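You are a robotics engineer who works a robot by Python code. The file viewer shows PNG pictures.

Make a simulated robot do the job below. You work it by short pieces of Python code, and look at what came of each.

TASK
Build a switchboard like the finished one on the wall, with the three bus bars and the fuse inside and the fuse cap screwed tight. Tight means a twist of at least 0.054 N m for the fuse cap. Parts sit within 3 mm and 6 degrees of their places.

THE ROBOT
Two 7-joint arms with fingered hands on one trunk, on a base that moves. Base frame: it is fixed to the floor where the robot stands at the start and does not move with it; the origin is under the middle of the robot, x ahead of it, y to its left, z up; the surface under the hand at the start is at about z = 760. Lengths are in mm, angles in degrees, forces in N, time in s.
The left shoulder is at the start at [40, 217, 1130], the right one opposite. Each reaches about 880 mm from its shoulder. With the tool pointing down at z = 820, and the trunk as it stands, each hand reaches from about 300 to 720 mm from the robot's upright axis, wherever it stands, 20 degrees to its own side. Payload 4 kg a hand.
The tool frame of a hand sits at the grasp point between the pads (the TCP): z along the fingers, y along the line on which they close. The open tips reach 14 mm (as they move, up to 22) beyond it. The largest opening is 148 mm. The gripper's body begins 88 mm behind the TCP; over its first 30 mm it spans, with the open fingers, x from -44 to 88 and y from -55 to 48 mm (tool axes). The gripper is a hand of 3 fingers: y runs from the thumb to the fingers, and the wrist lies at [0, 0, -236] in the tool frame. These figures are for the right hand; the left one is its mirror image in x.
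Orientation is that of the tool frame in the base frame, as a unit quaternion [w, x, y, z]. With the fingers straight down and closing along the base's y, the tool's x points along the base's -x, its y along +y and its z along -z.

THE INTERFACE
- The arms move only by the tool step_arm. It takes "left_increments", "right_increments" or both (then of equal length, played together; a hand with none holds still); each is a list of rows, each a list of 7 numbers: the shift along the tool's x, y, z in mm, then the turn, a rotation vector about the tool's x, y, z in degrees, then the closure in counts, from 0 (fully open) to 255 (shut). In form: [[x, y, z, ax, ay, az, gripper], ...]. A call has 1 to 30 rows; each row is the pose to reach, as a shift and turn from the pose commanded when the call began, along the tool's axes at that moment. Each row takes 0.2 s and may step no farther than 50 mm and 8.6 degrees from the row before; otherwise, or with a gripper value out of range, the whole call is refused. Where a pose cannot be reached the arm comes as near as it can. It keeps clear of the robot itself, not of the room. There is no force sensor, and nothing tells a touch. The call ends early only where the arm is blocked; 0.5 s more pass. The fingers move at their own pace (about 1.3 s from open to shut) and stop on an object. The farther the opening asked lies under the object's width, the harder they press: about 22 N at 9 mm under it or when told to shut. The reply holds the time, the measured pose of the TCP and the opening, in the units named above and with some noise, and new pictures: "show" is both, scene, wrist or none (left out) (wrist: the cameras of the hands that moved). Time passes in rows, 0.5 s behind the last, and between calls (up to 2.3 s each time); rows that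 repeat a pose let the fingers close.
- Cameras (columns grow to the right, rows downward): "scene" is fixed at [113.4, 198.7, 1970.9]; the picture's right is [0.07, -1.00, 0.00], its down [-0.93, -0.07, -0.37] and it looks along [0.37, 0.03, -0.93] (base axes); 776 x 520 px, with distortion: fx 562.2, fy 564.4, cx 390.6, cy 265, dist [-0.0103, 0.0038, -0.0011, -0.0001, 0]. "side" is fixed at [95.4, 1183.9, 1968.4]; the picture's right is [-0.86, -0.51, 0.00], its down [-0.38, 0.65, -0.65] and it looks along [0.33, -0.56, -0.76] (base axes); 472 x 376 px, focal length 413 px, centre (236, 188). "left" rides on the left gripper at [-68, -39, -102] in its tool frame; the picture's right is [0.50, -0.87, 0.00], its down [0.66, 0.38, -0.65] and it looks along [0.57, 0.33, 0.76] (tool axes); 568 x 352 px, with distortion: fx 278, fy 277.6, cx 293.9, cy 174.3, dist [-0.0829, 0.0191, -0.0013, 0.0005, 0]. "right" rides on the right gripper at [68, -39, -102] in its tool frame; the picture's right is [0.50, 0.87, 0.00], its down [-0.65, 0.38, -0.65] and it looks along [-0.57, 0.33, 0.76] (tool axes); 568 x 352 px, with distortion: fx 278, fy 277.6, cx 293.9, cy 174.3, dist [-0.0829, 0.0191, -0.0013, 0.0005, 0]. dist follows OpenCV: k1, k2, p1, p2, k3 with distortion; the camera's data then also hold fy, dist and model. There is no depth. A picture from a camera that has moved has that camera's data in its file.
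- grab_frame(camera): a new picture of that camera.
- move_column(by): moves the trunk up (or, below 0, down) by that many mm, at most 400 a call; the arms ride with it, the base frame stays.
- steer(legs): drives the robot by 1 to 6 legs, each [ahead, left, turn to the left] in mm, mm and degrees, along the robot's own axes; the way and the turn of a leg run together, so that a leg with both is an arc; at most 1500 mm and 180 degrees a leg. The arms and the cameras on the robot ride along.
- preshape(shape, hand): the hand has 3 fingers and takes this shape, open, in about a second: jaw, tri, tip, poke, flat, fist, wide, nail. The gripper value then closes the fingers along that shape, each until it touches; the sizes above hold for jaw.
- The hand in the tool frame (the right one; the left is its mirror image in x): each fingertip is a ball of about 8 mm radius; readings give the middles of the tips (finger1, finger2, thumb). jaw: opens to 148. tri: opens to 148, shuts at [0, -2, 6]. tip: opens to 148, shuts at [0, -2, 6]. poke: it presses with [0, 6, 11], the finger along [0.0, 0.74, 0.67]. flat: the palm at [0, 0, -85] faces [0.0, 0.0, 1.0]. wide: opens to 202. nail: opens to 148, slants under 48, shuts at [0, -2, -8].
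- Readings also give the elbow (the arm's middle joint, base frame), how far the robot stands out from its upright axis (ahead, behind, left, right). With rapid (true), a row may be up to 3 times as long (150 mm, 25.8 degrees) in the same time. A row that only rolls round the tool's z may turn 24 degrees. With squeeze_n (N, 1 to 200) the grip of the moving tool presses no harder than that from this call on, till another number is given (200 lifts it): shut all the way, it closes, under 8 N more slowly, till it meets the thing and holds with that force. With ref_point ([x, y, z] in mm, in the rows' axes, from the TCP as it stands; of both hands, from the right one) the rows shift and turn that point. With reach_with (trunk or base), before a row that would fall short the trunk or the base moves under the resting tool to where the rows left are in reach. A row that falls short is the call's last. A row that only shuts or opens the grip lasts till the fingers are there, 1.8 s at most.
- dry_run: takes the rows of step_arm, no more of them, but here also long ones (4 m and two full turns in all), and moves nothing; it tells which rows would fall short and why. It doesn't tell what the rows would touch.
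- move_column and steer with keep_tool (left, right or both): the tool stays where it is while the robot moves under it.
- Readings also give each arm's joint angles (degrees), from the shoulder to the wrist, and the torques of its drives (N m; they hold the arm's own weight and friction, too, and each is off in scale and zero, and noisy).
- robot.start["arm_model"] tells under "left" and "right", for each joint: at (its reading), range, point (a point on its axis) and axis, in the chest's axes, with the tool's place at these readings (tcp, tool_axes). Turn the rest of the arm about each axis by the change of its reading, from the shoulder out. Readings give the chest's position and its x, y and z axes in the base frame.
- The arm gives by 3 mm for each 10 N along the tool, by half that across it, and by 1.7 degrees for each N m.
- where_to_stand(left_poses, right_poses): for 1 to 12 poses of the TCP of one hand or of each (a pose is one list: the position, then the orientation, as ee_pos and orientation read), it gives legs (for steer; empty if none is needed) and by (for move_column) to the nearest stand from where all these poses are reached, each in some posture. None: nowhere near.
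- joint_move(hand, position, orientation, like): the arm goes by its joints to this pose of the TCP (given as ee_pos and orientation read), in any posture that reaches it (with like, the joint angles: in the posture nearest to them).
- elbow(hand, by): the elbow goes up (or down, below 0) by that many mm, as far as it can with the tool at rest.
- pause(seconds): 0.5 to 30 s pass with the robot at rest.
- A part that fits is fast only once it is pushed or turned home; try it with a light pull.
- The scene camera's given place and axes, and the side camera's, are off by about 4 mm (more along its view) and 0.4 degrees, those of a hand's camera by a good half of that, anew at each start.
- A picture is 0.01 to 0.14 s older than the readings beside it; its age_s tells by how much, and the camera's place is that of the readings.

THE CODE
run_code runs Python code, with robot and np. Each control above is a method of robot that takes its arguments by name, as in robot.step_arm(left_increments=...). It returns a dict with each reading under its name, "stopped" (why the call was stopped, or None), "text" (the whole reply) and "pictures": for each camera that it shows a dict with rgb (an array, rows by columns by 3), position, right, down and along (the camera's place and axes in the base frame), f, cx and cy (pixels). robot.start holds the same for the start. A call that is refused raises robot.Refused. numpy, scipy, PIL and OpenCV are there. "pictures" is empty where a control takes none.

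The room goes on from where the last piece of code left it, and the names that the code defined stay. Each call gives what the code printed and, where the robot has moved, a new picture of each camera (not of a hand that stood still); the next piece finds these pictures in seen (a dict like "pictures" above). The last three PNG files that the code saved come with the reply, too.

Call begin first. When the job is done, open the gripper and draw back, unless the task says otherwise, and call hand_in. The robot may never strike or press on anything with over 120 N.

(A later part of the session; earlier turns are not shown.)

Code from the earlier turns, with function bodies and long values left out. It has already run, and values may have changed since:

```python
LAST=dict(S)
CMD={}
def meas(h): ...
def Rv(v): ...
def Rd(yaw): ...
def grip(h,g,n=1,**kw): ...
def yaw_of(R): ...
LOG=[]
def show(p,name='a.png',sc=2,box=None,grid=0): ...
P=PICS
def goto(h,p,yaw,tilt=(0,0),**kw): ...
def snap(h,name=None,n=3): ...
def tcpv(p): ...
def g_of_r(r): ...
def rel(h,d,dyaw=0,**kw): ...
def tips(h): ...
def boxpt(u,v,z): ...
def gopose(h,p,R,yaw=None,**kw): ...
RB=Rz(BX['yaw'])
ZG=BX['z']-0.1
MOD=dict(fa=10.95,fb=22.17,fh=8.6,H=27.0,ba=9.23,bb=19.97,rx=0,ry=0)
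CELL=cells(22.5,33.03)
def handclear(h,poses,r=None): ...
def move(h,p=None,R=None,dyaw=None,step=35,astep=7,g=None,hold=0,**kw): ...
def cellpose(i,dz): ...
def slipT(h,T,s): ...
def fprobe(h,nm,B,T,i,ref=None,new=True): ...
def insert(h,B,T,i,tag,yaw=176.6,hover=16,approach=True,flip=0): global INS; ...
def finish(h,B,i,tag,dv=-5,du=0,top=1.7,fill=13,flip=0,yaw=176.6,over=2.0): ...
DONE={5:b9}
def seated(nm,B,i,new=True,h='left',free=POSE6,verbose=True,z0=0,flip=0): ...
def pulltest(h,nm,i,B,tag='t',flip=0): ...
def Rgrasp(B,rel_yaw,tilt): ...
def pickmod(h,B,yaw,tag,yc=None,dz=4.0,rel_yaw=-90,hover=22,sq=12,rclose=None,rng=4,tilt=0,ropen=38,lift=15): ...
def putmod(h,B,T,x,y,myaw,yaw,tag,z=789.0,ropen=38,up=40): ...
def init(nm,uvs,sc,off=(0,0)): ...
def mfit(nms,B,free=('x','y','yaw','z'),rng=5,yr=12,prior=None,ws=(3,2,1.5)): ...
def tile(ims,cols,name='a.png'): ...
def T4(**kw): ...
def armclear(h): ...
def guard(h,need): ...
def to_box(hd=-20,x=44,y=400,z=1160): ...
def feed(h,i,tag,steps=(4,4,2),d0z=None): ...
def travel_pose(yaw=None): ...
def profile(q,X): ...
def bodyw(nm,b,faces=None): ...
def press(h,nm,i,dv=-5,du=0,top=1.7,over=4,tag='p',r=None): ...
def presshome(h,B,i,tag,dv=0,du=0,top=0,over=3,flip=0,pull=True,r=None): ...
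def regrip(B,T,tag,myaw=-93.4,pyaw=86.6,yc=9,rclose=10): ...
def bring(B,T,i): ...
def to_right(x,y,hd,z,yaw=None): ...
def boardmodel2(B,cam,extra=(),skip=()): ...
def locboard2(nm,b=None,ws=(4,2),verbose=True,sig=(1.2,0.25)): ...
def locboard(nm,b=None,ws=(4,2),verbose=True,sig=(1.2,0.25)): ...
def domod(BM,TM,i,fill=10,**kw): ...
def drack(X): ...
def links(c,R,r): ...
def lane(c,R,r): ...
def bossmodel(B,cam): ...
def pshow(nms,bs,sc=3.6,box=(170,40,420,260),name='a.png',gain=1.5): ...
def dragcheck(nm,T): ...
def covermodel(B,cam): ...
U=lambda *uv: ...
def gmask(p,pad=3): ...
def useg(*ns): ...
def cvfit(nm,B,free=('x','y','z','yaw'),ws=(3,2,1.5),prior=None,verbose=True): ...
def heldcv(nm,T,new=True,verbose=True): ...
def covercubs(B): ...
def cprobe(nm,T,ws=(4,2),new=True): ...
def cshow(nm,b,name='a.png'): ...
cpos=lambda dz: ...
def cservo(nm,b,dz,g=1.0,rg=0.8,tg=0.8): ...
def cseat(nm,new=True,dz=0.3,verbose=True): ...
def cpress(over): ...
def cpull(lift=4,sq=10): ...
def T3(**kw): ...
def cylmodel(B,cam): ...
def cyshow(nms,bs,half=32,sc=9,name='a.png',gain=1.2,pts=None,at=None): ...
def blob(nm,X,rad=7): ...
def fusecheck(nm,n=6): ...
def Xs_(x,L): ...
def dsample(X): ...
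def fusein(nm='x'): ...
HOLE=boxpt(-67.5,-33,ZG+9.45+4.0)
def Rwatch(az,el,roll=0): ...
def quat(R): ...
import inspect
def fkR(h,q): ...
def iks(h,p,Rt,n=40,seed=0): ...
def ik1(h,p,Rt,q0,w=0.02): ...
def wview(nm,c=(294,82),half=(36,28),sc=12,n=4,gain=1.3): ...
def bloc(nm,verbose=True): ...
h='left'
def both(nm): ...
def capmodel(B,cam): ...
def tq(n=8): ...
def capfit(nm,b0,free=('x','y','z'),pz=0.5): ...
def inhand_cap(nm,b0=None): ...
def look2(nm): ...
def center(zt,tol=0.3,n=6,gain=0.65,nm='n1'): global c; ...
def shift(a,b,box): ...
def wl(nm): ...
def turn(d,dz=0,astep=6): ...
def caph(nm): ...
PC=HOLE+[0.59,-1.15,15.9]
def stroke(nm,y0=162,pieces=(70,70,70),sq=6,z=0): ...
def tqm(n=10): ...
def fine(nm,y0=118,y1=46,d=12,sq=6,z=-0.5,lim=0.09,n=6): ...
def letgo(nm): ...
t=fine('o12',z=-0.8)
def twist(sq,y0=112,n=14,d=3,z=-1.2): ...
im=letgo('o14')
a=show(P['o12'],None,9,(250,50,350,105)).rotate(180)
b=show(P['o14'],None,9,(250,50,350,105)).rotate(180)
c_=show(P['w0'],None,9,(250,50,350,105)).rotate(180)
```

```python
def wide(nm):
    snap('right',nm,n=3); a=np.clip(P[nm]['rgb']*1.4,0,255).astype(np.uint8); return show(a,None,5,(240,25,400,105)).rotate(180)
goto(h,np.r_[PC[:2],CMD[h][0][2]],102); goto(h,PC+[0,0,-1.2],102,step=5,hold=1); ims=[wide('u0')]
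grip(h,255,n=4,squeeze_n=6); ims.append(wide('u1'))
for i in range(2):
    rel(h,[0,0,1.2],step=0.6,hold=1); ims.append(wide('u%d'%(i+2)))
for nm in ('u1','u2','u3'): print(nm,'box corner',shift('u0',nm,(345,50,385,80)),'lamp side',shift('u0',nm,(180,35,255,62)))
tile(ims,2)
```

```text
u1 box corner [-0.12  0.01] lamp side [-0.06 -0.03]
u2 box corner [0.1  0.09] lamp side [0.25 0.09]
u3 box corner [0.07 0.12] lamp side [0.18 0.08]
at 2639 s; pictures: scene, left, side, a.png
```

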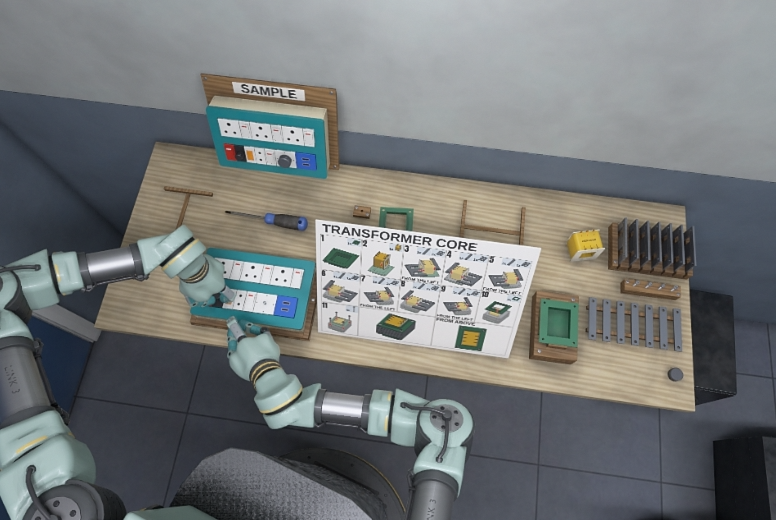

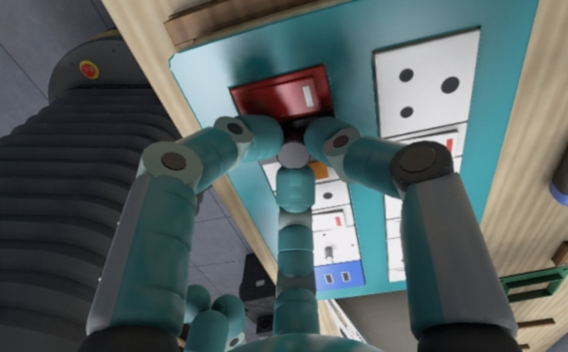

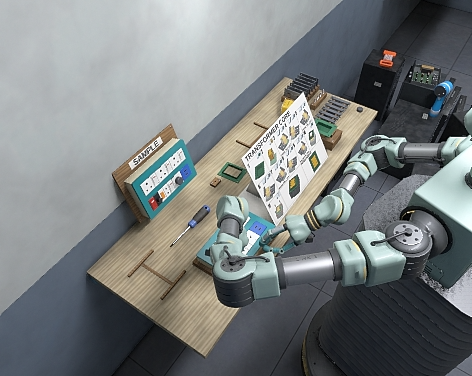

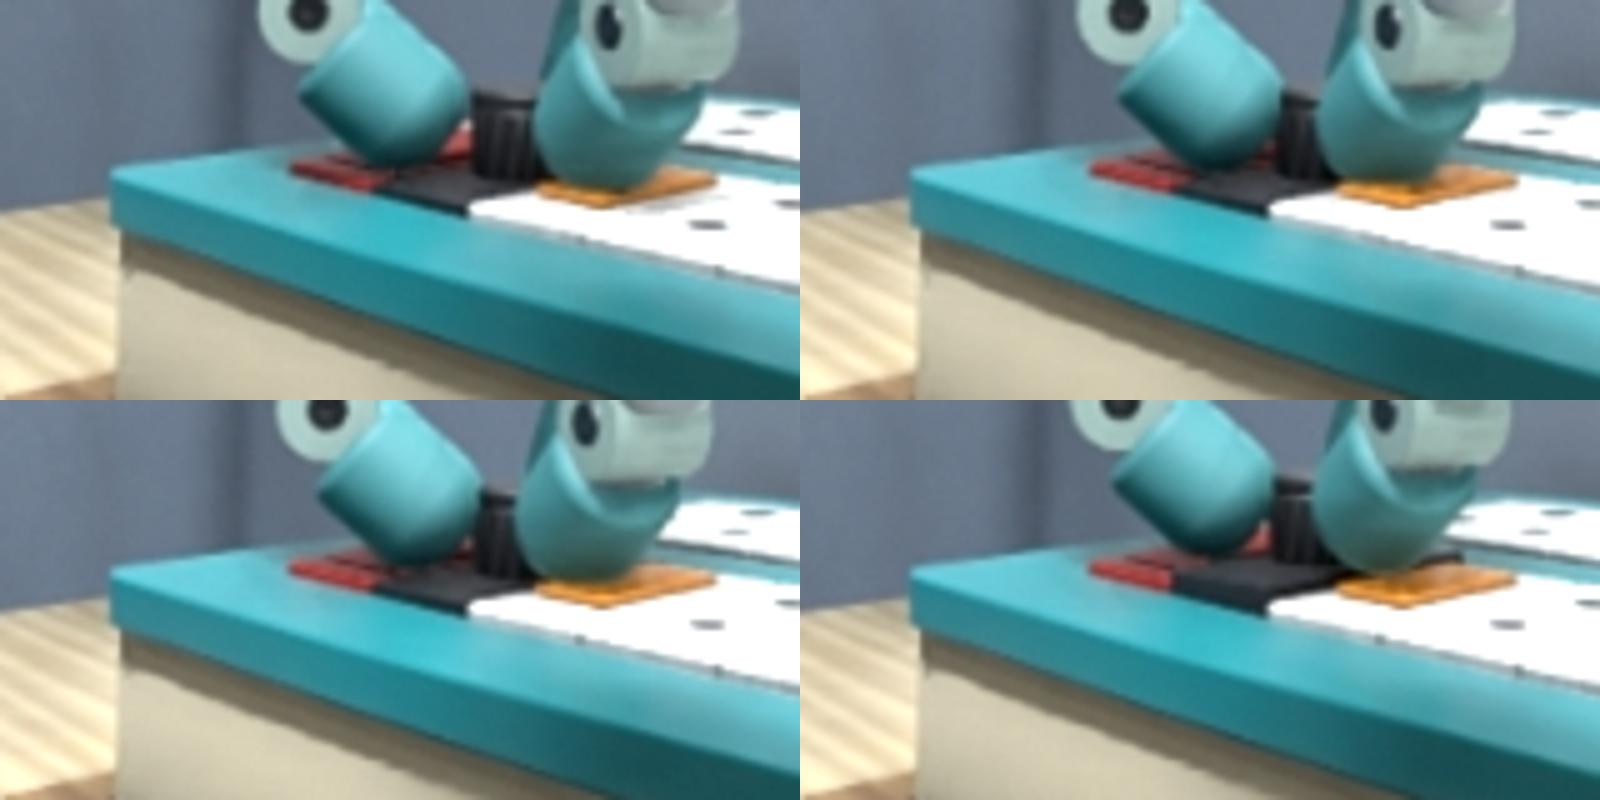

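```python
rel(h,[0,0,-3.0],step=0.75,hold=1); ims=[wide('u4')]; grip(h,g_of_r(19),n=2); rel(h,[0,0,20],step=6,hold=1); ims.append(wide('u5')); tile(ims,2)
import types
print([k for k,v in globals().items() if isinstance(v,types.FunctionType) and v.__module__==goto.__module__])
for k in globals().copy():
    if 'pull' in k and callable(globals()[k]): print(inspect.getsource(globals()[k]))
print(MOD)
```

```text
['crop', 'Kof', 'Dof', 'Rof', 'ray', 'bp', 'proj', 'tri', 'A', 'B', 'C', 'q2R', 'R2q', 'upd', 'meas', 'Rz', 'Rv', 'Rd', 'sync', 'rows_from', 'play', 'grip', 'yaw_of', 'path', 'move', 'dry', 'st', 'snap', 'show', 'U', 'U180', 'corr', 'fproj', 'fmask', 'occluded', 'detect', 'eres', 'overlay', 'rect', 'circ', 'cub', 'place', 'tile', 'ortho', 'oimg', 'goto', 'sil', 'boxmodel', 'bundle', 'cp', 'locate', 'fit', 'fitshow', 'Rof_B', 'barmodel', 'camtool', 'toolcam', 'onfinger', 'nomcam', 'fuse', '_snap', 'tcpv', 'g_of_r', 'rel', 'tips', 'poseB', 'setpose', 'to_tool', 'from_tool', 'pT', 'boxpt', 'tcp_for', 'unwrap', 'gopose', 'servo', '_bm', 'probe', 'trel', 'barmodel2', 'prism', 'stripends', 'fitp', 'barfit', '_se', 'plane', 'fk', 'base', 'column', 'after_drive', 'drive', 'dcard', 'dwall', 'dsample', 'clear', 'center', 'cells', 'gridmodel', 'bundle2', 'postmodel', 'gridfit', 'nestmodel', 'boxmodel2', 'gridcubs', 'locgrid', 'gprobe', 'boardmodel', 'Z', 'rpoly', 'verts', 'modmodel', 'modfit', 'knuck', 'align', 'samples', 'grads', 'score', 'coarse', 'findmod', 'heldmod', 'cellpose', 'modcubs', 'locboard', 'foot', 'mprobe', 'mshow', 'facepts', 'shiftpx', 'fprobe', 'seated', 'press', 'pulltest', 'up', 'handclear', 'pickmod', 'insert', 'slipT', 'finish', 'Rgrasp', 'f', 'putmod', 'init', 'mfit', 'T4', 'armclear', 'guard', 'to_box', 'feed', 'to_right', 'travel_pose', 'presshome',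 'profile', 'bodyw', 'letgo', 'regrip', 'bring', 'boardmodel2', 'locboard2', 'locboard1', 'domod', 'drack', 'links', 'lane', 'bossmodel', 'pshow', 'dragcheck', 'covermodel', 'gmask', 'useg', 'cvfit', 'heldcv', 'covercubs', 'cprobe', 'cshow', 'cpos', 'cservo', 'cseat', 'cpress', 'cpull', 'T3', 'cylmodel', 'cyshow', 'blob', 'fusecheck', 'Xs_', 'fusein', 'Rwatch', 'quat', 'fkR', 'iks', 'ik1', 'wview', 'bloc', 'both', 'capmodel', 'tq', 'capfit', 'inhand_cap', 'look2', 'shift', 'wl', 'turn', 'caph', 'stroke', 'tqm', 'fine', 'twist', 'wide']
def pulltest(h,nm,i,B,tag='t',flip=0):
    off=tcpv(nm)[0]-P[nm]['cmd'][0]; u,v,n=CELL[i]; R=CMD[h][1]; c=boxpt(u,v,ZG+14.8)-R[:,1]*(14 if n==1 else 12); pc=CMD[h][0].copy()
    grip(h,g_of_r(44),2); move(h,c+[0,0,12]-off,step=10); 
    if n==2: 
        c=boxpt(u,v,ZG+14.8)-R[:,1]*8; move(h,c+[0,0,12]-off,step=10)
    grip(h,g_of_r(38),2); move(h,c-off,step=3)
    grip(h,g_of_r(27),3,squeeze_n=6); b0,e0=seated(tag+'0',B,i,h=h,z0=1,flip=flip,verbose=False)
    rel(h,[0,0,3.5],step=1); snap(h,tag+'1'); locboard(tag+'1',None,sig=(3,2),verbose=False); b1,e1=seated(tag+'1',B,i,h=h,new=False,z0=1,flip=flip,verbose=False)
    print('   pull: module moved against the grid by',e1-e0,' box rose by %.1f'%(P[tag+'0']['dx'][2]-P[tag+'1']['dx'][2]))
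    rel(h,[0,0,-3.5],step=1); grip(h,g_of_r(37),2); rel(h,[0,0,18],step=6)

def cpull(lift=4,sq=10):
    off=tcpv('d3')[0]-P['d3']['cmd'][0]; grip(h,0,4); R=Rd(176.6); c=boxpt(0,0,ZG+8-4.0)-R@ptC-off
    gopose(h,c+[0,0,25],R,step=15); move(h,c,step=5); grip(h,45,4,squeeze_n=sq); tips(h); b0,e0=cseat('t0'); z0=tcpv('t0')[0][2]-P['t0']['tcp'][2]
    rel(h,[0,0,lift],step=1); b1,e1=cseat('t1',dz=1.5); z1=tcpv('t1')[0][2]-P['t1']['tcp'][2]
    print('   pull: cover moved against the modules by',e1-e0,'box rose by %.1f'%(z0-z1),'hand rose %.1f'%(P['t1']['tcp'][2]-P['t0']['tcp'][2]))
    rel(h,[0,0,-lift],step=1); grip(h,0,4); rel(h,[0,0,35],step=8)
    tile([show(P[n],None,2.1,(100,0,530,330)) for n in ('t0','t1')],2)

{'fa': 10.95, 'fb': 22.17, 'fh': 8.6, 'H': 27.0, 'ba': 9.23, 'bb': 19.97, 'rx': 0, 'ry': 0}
at 2644 s; pictures: scene, left, side, a.png
```

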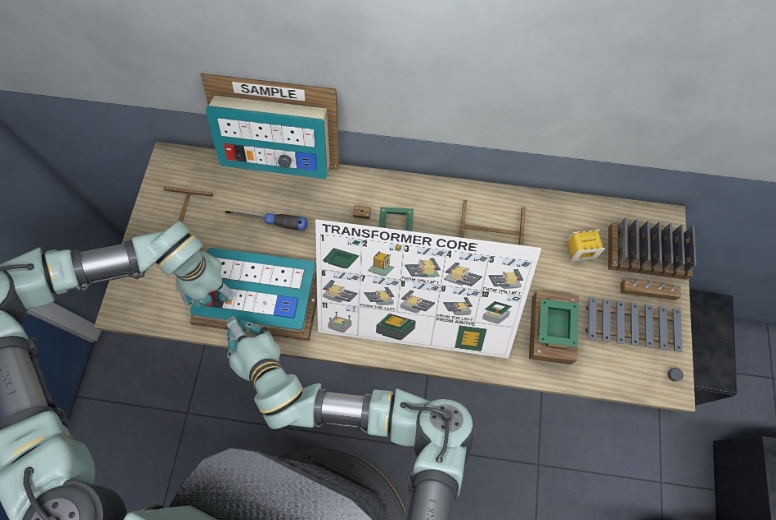

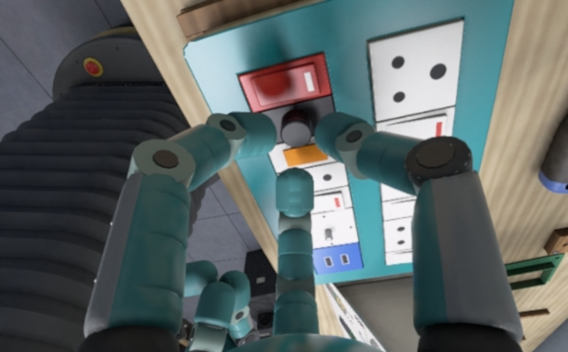

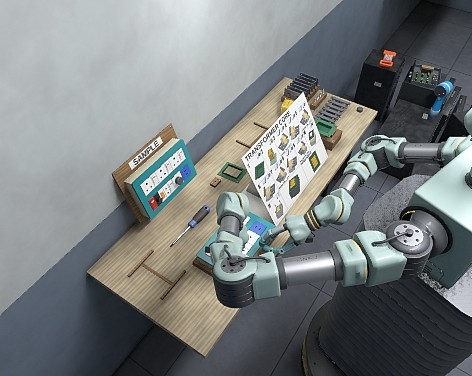

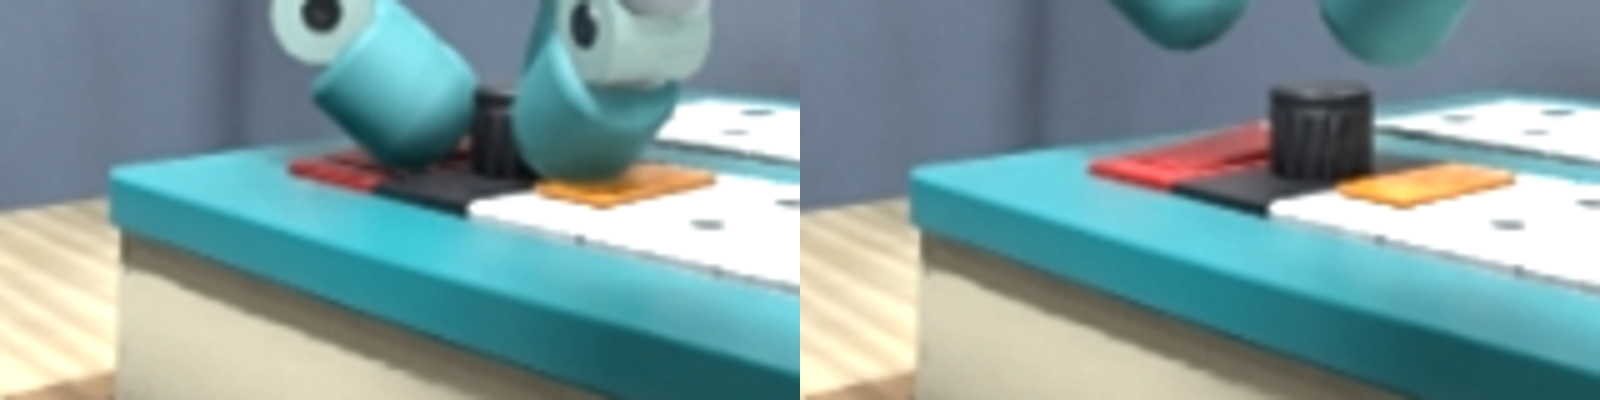

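```python
def capshift(nm): 
    print(nm,'cap vs o12',shift('o12',nm,(281,78,308,94)),'board',shift('o12',nm,(30,10,240,80)))
capshift('o14'); capshift('u5')
grip(h,250,n=2,squeeze_n=20)
goto(h,HOLE+[0.4,-0.8,29],102,step=4,hold=1); c,im=look2('v0'); off=c-CMD[h][0]; ims=[wide('v0w')]
zc=8.8+14.3
move(h,HOLE+[0.1,-0.1,zc-2.5]-off,step=1.2,hold=1); snap(h,'v1',n=1); bloc('v1'); ims.append(wide('v1w'))
move(h,HOLE+[0.1,-0.1,zc-5.5]-off,step=1.2,hold=1); snap(h,'v2',n=1); bloc('v2'); ims.append(wide('v2w')); tips(h)
move(h,HOLE+[0.1,-0.1,36]-off,step=4,hold=1); ims.append(wide('v3w')); capshift('v3w'); tile(ims,2)
```

```text
o14 cap vs o12 [ 0.27 -0.23] board [ 0.39 -0.03]
u5 cap vs o12 [ 0.38 -0.69] board [ 0.27 -0.06]
v0 tcp-HOLE [-0.86  0.16 25.87] tilt [ 0.98 -0.4 ] sd [0.08 0.12 0.17] cmd-HOLE [ 0.4 -0.8 29. ]
v1 tcp-HOLE [ 0.55 -0.71 22.91] tilt [ 0.95 -0.25] sd [0.07 0.12 0.15] cmd-HOLE [ 1.36 -1.06 23.73]
v2 tcp-HOLE [ 0.53 -0.37 25.18] tilt [-0.19  0.68] sd [0.07 0.11 0.13] cmd-HOLE [ 1.36 -1.06 20.73]
  w 2.5 tips [[-7.8, 4.5, 6.3], [8.3, 5.1, 5.6], [-0.1, -10.2, 5.9]] r [ 9.    9.74 10.2 ] tcp-cmd [-0.13  0.28  4.04]
v3w cap vs o12 [0.23 0.04] board [ 0.23 -0.05]
at 2655 s; pictures: scene, left, side, a.png
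```

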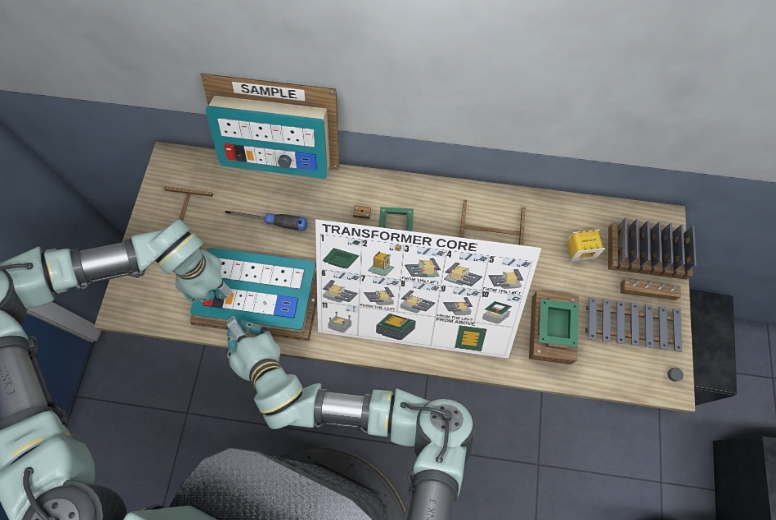

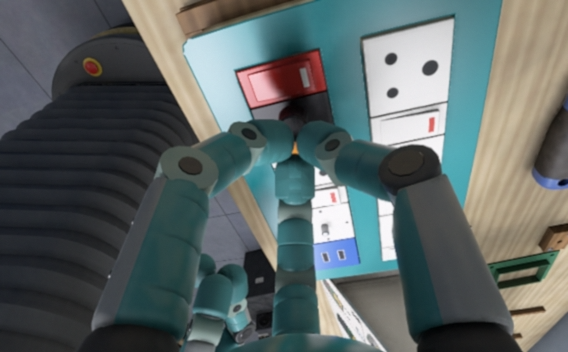

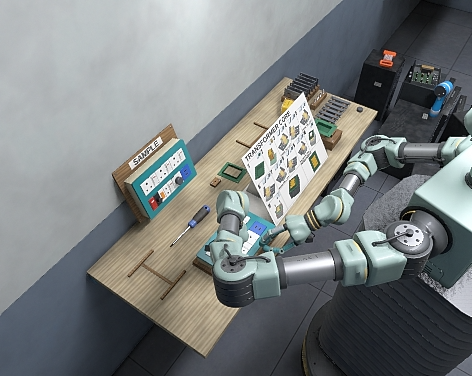

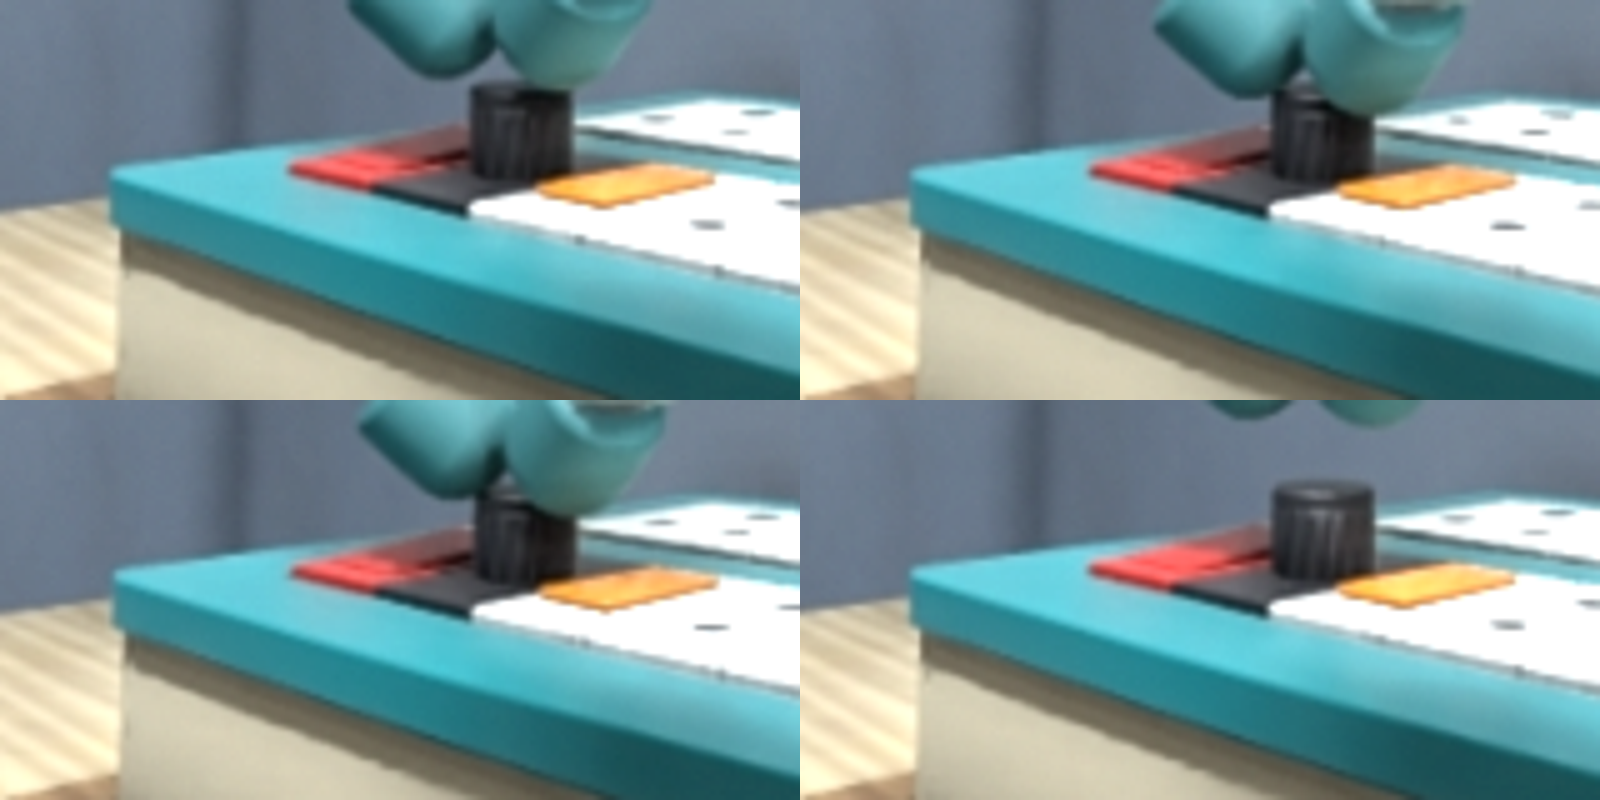

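```python
def cappull(tag='u',n=3):
    grip(h,g_of_r(19.5),n=2,squeeze_n=6)
    goto(h,PC+[0,0,-1.0],102,step=5,hold=1); ims=[wide(tag+'0')]
    grip(h,255,n=4,squeeze_n=6); ims.append(wide(tag+'1'))
    for i in range(n):
        rel(h,[0,0,1.2],step=0.6,hold=1); ims.append(wide(tag+'%d'%(i+2)))
    for i in range(1,n+2): print(i,'box corner',shift(tag+'0',tag+str(i),(345,50,385,80)),'lamp side',shift(tag+'0',tag+str(i),(180,35,255,62)))
    rel(h,[0,0,-1.2*n-0.5],step=0.8,hold=1); grip(h,g_of_r(19),n=2); rel(h,[0,0,20],step=6,hold=1); ims.append(wide(tag+'e'))
    tile(ims,2)
cappull('x')
```

```text
1 box corner [0.03 0.01] lamp side [-0.12 -0.14]
2 box corner [0.17 0.07] lamp side [0.1  0.03]
3 box corner [0.08 0.05] lamp side [-0.04 -0.05]
4 box corner [0.11 0.09] lamp side [0.04 0.03]
at 2669 s; pictures: scene, left, side, a.png
```

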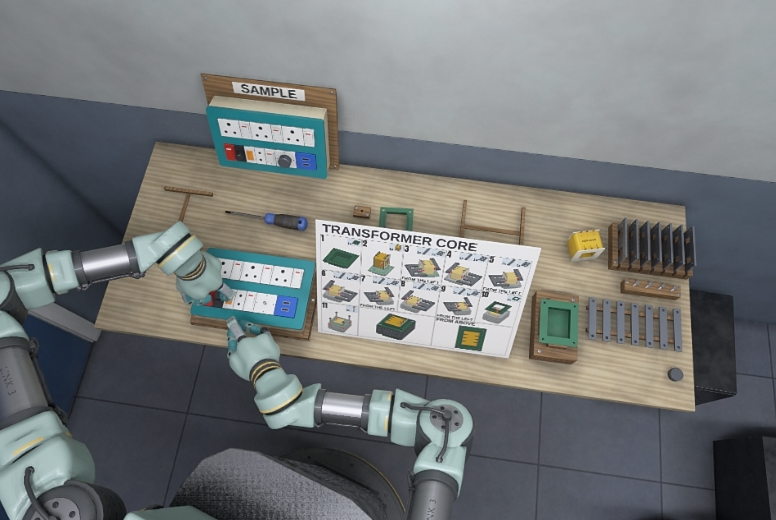

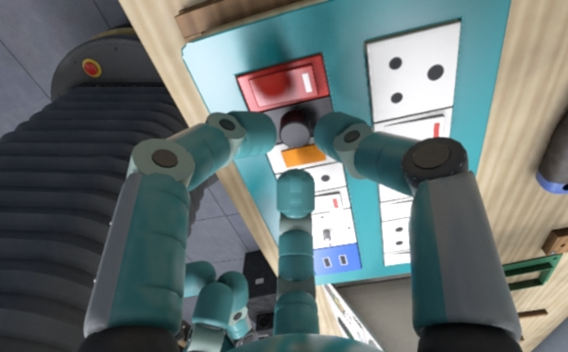

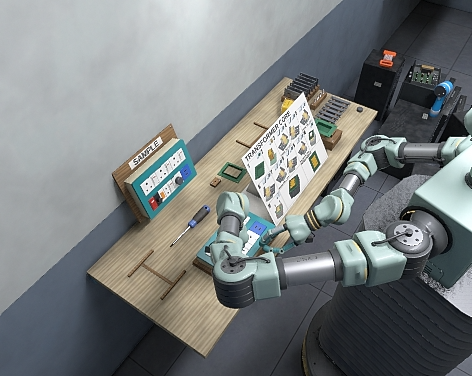

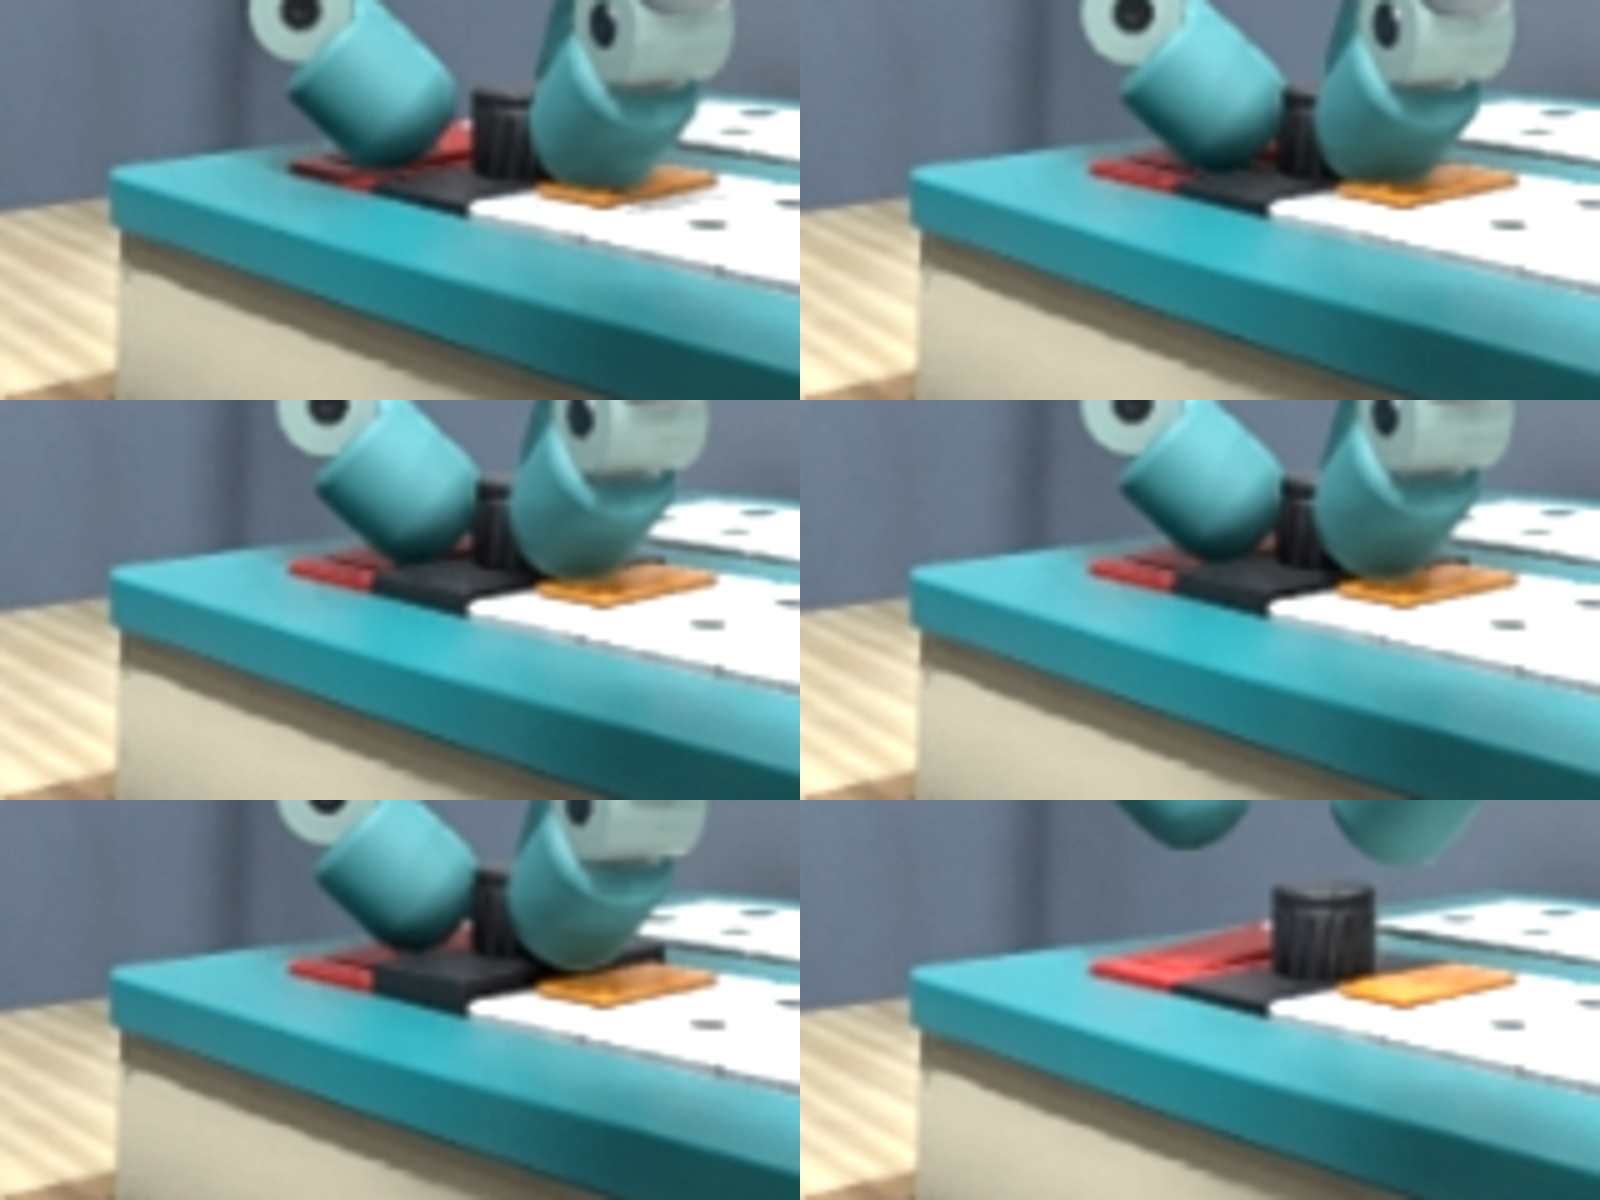

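```python
idx=[i for i,p in enumerate(LOG) if p.get('name') in ('t0','t1','p') or str(p.get('name')).startswith('i7')]
for i in idx[-40:]:
    p=LOG[i]; c=tcpv(p)[0]; l=(c-boxpt(0,0,ZG))@RB
    print(i,p['name'],'tcp box',np.round(l,1),'yaw %.0f'%yaw_of(p['R']),'tips',p['tips'],'dx',np.round(p.get('dx',np.zeros(6))[:3],1))
print(CELL)
```

```text
327 p tcp box [ 34.2 -32.   24.6] yaw 177 tips [[-13.0, 6.0, 5.6], [13.2, 7.2, 6.4], [0.4, -14.3, 5.7]] dx [ 1.3  0.2 -0.7]
329 t0 tcp box [ 28.  -32.8  14.7] yaw 176 tips [[-27.8, 15.5, 5.7], [27.7, 14.7, 4.9], [-0.2, -27.0, 4.3]] dx [ 0.6 -0.9 -0.9]
330 t1 tcp box [ 27.5 -32.2  18.9] yaw 176 tips [[-28.4, 14.6, 6.1], [26.8, 14.6, 4.9], [0.1, -28.0, 3.1]] dx [ 0.6 -0.8  0. ]
353 p tcp box [  0.2 -38.6  28.5] yaw 177 tips [[-7.7, 5.6, 5.7], [7.9, 4.9, 6.5], [0.7, -9.9, 6.3]] dx [1.3 0.  0.5]
354 p tcp box [  1.1 -37.4  26.4] yaw 177 tips [[-7.7, 5.2, 5.9], [7.5, 3.6, 4.3], [0.7, -9.9, 6.3]] dx [ 1.2 -0.8  0.9]
356 t0 tcp box [-13.9 -32.6  15.6] yaw 177 tips [[-28.5, 13.8, 6.1], [27.8, 14.9, 5.3], [0.3, -23.6, 3.5]] dx [ 1.2 -0.7 -0. ]
357 t1 tcp box [-14.4 -32.8  19.7] yaw 177 tips [[-25.3, 13.4, 5.1], [26.0, 13.8, 5.3], [0.4, -23.8, 4.6]] dx [ 1.1 -0.5 -0.7]
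373 p tcp box [-22.8 -32.4  28.3] yaw 177 tips [[-8.2, 4.5, 5.7], [8.1, 4.3, 5.8], [0.0, -10.4, 6.1]] dx [ 1.  -1.  -0.7]
374 p tcp box [-22.2 -33.   25. ] yaw 177 tips [[-8.1, 3.9, 5.9], [7.8, 4.3, 6.4], [-0.6, -9.5, 6.2]] dx [ 1.4 -0.7  0.2]
376 t0 tcp box [-35.6 -33.2  14.6] yaw 177 tips [[-27.8, 15.0, 5.3], [28.7, 14.9, 6.3], [0.2, -27.0, 4.9]] dx [ 1.1 -0.7 -1.4]
377 t1 tcp box [-36.3 -33.1  18.4] yaw 177 tips [[-26.8, 13.6, 5.2], [28.0, 14.1, 5.4], [-0.4, -28.0, 4.2]] dx [ 0.6 -0.9 -0.5]
393 p tcp box [-44.4 -32.7  29.7] yaw 177 tips [[-8.0, 5.4, 6.5], [8.4, 4.8, 6.0], [-0.2, -9.3, 5.7]] dx [ 1.2 -0.7 -0.4]
394 p tcp box [-43.3 -33.2  26.2] yaw 177 tips [[-8.3, 4.1, 4.7], [7.5, 3.9, 5.5], [-0.2, -9.3, 5.7]] dx [ 0.6 -0.8 -0.2]
396 t0 tcp box [-57.4 -33.5  14.6] yaw 176 tips [[-26.9, 15.0, 5.2], [28.7, 15.5, 5.2], [-0.2, -26.1, 3.1]] dx [ 1.4 -1.3 -0.5]
397 t1 tcp box [-57.7 -33.5  18.8] yaw 177 tips [[-24.8, 13.0, 4.2], [28.3, 14.1, 4.4], [0.1, -26.4, 3.9]] dx [ 1.  -1.1 -0.8]
417 i7a tcp box [-75.8 -32.5  41.7] yaw 177 tips [[-26.7, 14.5, 5.3], [28.4, 14.8, 5.5], [0.7, -9.0, 4.0]] dx [ 0.7  0.  -0.7]
418 i7b tcp box [-76.2 -33.6  33.9] yaw 178 tips [[-26.7, 14.5, 5.3], [28.4, 14.8, 5.5], [0.7, -9.0, 4.0]] dx [ 0.5 -1.  -1.1]
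419 i7c tcp box [-74.8 -33.4  30.1] yaw 178 tips [[-26.7, 14.5, 5.3], [28.4, 14.8, 5.5], [0.7, -9.0, 4.0]] dx [ 0.9 -1.1 -0.3]
420 i7c tcp box [-75.7 -32.5  30.7] yaw 178 tips [[-26.7, 14.5, 5.3], [28.4, 14.8, 5.5], [0.7, -9.0, 4.0]] dx [ 1.4 -0.6 -0.1]
421 i7c tcp box [-76.2 -33.3  30. ] yaw 178 tips [[-27.3, 14.7, 4.4], [28.4, 14.8, 5.5], [0.7, -9.0, 4.0]] dx [ 1.4 -1.1 -0.5]
422 i7d0 tcp box [-75.8 -33.9  27.8] yaw 178 tips [[-27.3, 14.7, 4.4], [28.4, 14.8, 5.5], [0.7, -9.0, 4.0]] dx [ 1.7 -0.3 -0.9]
423 i7d1 tcp box [-75.6 -33.7  25.3] yaw 178 tips [[-27.3, 14.7, 4.4], [28.4, 14.8, 5.5], [0.7, -9.0, 4.0]] dx [ 1.4 -0.6 -1.1]
424 i7d2 tcp box [-75.8 -34.   21.3] yaw 178 tips [[-27.3, 14.7, 4.4], [28.1, 16.3, 6.6], [0.7, -9.0, 4.0]] dx [ 0.6 -1.2 -0.4]
425 i7d3 tcp box [-75.6 -33.8  17.4] yaw 178 tips [[-27.3, 14.7, 4.4], [28.1, 16.3, 6.6], [0.7, -9.0, 4.0]] dx [ 1.3 -1.1 -0.6]
426 i7d4 tcp box [-76.  -33.7  15.9] yaw 178 tips [[-27.3, 14.7, 4.4], [28.1, 16.3, 6.6], [0.7, -9.0, 4.0]] dx [ 1.  -0.7 -1. ]
427 i7e tcp box [-81.9 -34.1  34.3] yaw 177 tips [[-33.2, 19.0, 6.5], [31.7, 17.4, 6.4], [0.4, -37.2, 5.7]] dx [ 1.1 -0.6 -1.5]
428 p tcp box [-74.9 -33.1  27.6] yaw 177 tips [[-14.3, 8.3, 5.9], [13.2, 7.7, 6.4], [-0.5, -15.9, 5.8]] dx [ 1.6 -0.1 -0.8]
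429 p tcp box [-74.5 -33.3  23.7] yaw 177 tips [[-13.1, 7.5, 5.8], [13.3, 7.6, 5.4], [-0.5, -15.9, 5.8]] dx [ 1.5 -1.  -1.7]
430 i7f tcp box [-81.6 -35.   34. ] yaw 177 tips [[-32.6, 17.6, 6.1], [31.7, 18.2, 6.1], [-0.3, -36.9, 6.4]] dx [ 0.7 -0.7 -0.7]
431 t0 tcp box [-80.8 -32.8  14.6] yaw 177 tips [[-28.3, 14.4, 4.7], [29.2, 15.6, 6.5], [0.1, -25.5, 3.7]] dx [ 1.4 -1.5 -1.2]
432 t1 tcp box [-81.1 -32.   20.2] yaw 177 tips [[-26.2, 11.8, 4.6], [24.8, 12.2, 4.9], [0.3, -22.5, 3.4]] dx [ 0.9 -0.8 -1. ]
455 p tcp box [-90.3 -37.6  28. ] yaw 177 tips [[-8.0, 5.4, 5.2], [8.1, 4.9, 5.1], [0.1, -10.0, 5.9]] dx [-0.7 -0.8 -0.5]
456 p tcp box [-87.8 -35.9  25.1] yaw 176 tips [[-7.5, 4.1, 6.6], [6.9, 3.5, 5.4], [0.1, -10.0, 5.9]] dx [ 0.1 -0.1 -1.1]
458 t0 tcp box [-103.2  -33.    14.3] yaw 176 tips [[-27.2, 15.2, 4.6], [29.0, 17.0, 5.5], [0.2, -27.1, 4.3]] dx [ 0.2 -1.2  0.7]
459 t1 tcp box [-104.4  -32.5   18.9] yaw 176 tips [[-26.4, 14.3, 5.1], [26.7, 14.5, 4.7], [0.1, -27.7, 4.5]] dx [ 1.1 -0.4 -0.4]
491 p tcp box [ 2.3  0.3 25.8] yaw 176 tips [[-65.2, 38.6, 6.8], [64.2, 36.8, 5.7], [-0.4, -74.6, 6.2]] dx [ 0.1 -1.1  0.1]
492 p tcp box [ 0.4  1.  21.6] yaw 176 tips [[-65.2, 36.5, 5.8], [65.5, 35.7, 5.8], [-0.4, -74.6, 6.2]] dx [ 0.3 -0.1  0.2]
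493 p tcp box [ 1.   1.3 21.6] yaw 176 tips [[-65.2, 36.5, 5.8], [65.5, 35.7, 5.8], [0.5, -76.1, 5.5]] dx [ 0.6 -0.3  0.7]
495 t0 tcp box [-31.4  -0.1   0.8] yaw 176 tips [[-83.6, 47.2, -3.9], [84.9, 47.7, -4.2], [0.4, -98.2, -4.6]] dx [-0.   0.8 -0.2]
496 t1 tcp box [-32.1   0.2   2.2] yaw 176 tips [[-85.3, 48.0, -4.5], [84.1, 48.6, -4.1], [0.8, -97.3, -3.4]] dx [-0.2  0.5 -0.2]
[(-78.75, 33.03, 2), (-45.0, 33.03, 1), (-11.25, 33.03, 2), (22.5, 33.03, 1), (56.25, 33.03, 2), (90.0, 33.03, 1), (-90.0, -33.03, 1), (-67.5, -33.03, 1), (-45.0, -33.03, 1), (-22.5, -33.03, 1), (0.0, -33.03, 1), (33.75, -33.03, 2), (78.75, -33.03, 2)]
at 2669 s; pictures: none, as the robot has not moved
```

```python
names=[(i,p.get('name')) for i,p in enumerate(LOG) if p.get('name') and str(p.get('name')).startswith('i') and str(p['name'])[-1] in 'ef']
print(names)
for i in DONE: print(i,{k:(round(v,2) if isinstance(v,float) else v) for k,v in DONE[i].items() if k in('x','y','z','yaw','rx','ry','kind','n')})
ims=[show(LOG[i],None,4,(230,80,370,190)) for i in (427,429,430,431,432)]
tile(ims,3)
```

```text
[(159, 'i4e'), (162, 'i4f'), (179, 'i12e'), (182, 'i12f'), (221, 'i3e'), (224, 'i3f'), (242, 'i2e'), (245, 'i2f'), (271, 'i1e'), (274, 'i1f'), (290, 'i0e'), (293, 'i0e'), (296, 'i0f'), (325, 'i11e'), (328, 'i11f'), (352, 'i10e'), (355, 'i10f'), (372, 'i9e'), (375, 'i9f'), (392, 'i8e'), (395, 'i8f'), (427, 'i7e'), (430, 'i7f'), (454, 'i6e'), (457, 'i6f')]
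5 {'rx': -0.38, 'ry': 2.01, 'n': 1, 'x': 508.64, 'y': 435.81, 'z': 815.48, 'yaw': -94.16}
4 {'rx': -0.53, 'ry': 1.15, 'n': 2, 'x': 510.79, 'y': 469.56, 'z': 815.57, 'yaw': -93.01}
12 {'rx': 0.1, 'ry': 0.21, 'n': 2, 'x': 443.88, 'y': 451.44, 'z': 814.58, 'yaw': -93.41}
3 {'rx': -0.22, 'ry': 2.72, 'n': 1, 'x': 512.94, 'y': 503.1, 'z': 815.07, 'yaw': -92.99}
2 {'rx': -0.8, 'ry': 0.92, 'n': 2, 'x': 515.22, 'y': 536.66, 'z': 814.83, 'yaw': -93.25}
1 {'rx': 0.05, 'ry': 2.31, 'n': 1, 'x': 517.16, 'y': 570.26, 'z': 814.7, 'yaw': -93.05}
0 {'rx': -0.47, 'ry': 0.16, 'n': 2, 'x': 518.94, 'y': 604.03, 'yaw': -93.32, 'z': 815.4}
11 {'rx': -0.03, 'ry': 1.46, 'n': 2, 'x': 446.37, 'y': 495.83, 'yaw': -92.87, 'z': 815.3}
10 {'rx': 0.05, 'ry': 2.75, 'n': 1, 'x': 448.47, 'y': 529.34, 'z': 814.9, 'yaw': -92.84}
9 {'rx': -0.76, 'ry': 2.45, 'n': 1, 'x': 449.59, 'y': 552.08, 'yaw': -93.5, 'z': 815.68}
8 {'rx': -0.47, 'ry': 2.07, 'n': 1, 'x': 450.97, 'y': 574.48, 'yaw': -93.2, 'z': 815.23}
7 {'rx': -0.7, 'ry': 3.09, 'n': 1, 'x': 452.04, 'y': 597.06, 'yaw': -93.11, 'z': 815.66}
6 {'rx': -1.3, 'ry': 3.78, 'n': 1, 'x': 453.69, 'y': 619.19, 'z': 815.08, 'yaw': -93.24}
at 2669 s; pictures: a.png
```

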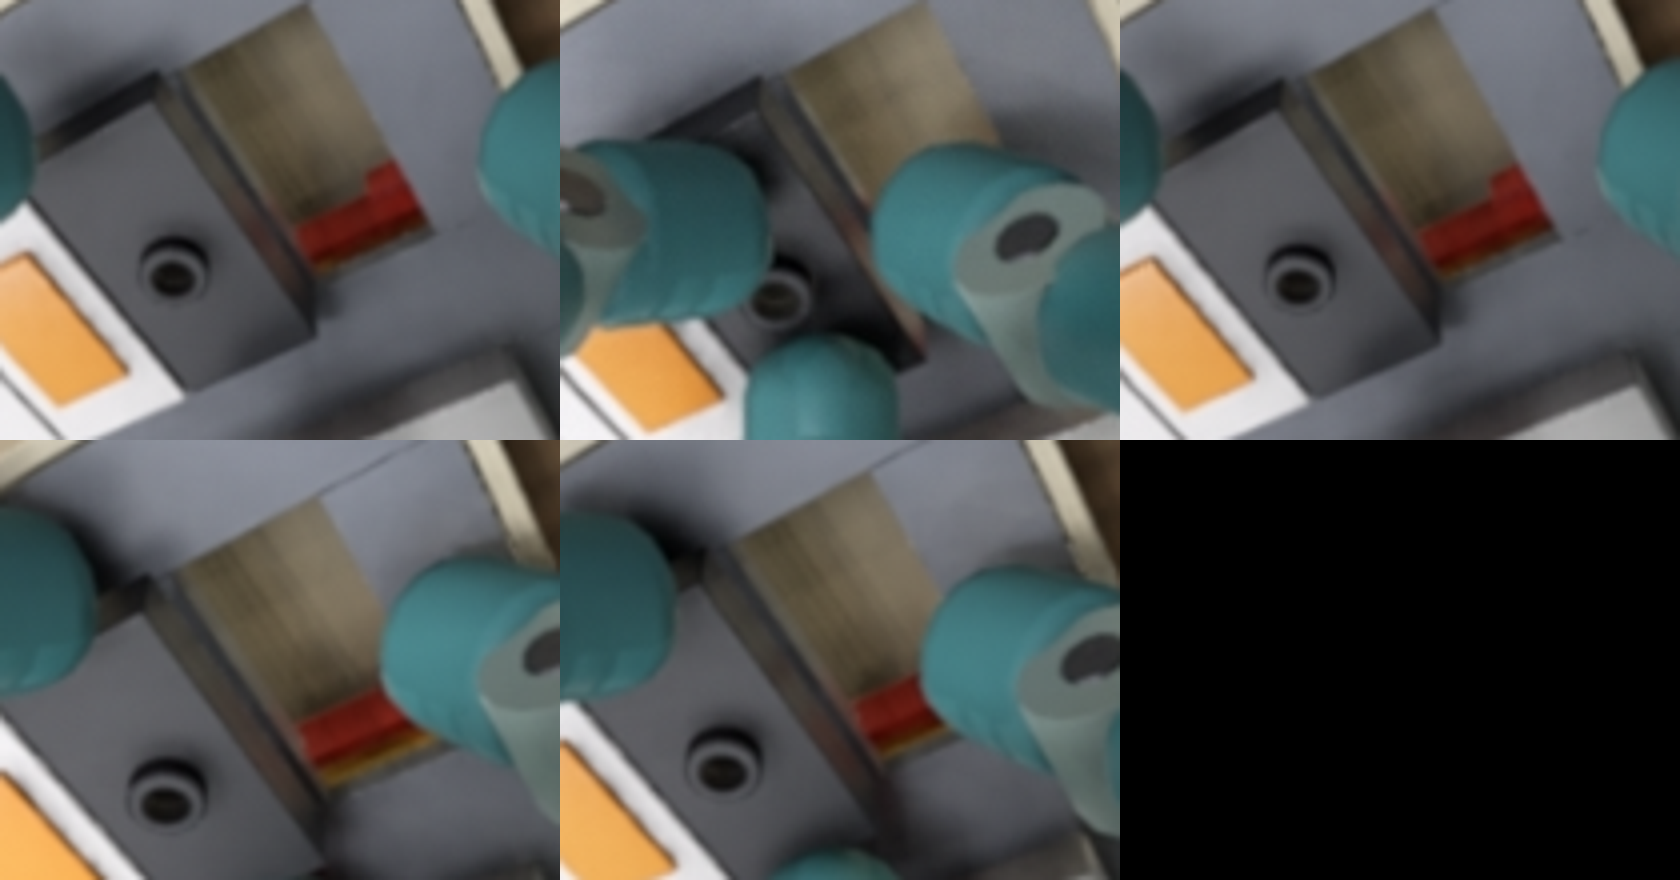

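```python
FACE=ZG+9.45
def press2(u,v,over,r=19,tilt=4,yaw=-3.4,top=0,tag='y',hover=22):
    R=Rd(yaw)@Rv([tilt,0,0]); pt=np.array([0,0.5*(r+3),14.9])
    if (R@np.array([0,-(r+3),14.9]))[2]<(R@pt)[2]: R=Rd(yaw)@Rv([-tilt,0,0])
    c0=boxpt(u,v,FACE+top)-R@pt
    grip(h,g_of_r(r),n=2,squeeze_n=20)
    gopose(h,c0+[0.3,-0.7,hover],R,yaw=yaw,step=10); move(h,c0+[0.3,-0.7,hover-4],hold=1); snap(h,tag+'0',n=2); c,_=bloc(tag+'0'); off=c-CMD[h][0]
    move(h,c0+[0,0,3]-off,step=3,hold=1); snap(h,tag+'1',n=2); c,_=bloc(tag+'1'); off=0.5*off+0.5*(c-CMD[h][0]); ims=[wide(tag+'1w')]; t0=np.array(LAST['left_joint torques'])
    move(h,c0+[0,0,-over]-off,step=1.2,hold=2); snap(h,tag+'2',n=2); c,_=bloc(tag+'2'); ims.append(wide(tag+'2w')); tips(h)
    print('stood at %.1f, asked %.1f'%(c[2]-c0[2],-over),'force',fz(t0))
    move(h,c0+[0,0,hover]-off,step=4); return ims
def fz(t0):
    q=np.array(LAST['left_joint angles']); k0,_=fkR(h,q); J=np.array([(fkR(h,q+np.eye(7)[i]*0.1)[0][-1]-k0[-1])/np.radians(0.1)/1000 for i in range(7)])
    return np.round(np.linalg.lstsq(J,-(np.array(LAST['left_joint torques'])-t0),rcond=None)[0],1)
rel(h,[0,0,3]); goto(h,CMD[h][0],-3.4)
ims=press2(-67.5,-33.03,6.5)
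tile(ims+[show(P['y1'],None,4,(194,80,394,180)),show(P['y2'],None,4,(194,80,394,180))],2,'b.png')
goto(h,np.r_[PC[:2],HOLE[2]+36],102); cappull('x')
```

```text
y0 tcp-HOLE [-0.11 -9.44 29.19] tilt [-0.5  -4.03] sd [0.07 0.08 0.1 ] cmd-HOLE [ -0.32 -10.61  29.63]
y1 tcp-HOLE [ -1.61 -10.5   14.06] tilt [-0.52 -3.86] sd [0.03 0.06 0.08] cmd-HOLE [ -0.83 -11.09  15.07]
y2 tcp-HOLE [ -0.39 -11.41  12.12] tilt [-0.51 -3.46] sd [0.03 0.06 0.07] cmd-HOLE [ -0.34 -10.8    5.86]
  w 20.0 tips [[-16.3, 9.4, 6.6], [17.4, 10.2, 6.4], [0.2, -19.1, 6.0]] r [18.82 20.17 19.1 ] tcp-cmd [-0.43 -0.98  7.21]
stood at 0.5, asked -6.5 force [-3.6  3.3 19.3]
1 box corner [-0.09  0.02] lamp side [-0.13 -0.13]
2 box corner [0.05 0.07] lamp side [-0.06  0.05]
3 box corner [0.18 0.13] lamp side [0.31 0.07]
4 box corner [ 0.89 -0.02] lamp side [-0.17 -0.18]
at 2700 s; pictures: scene, side, b.png, a.png
```

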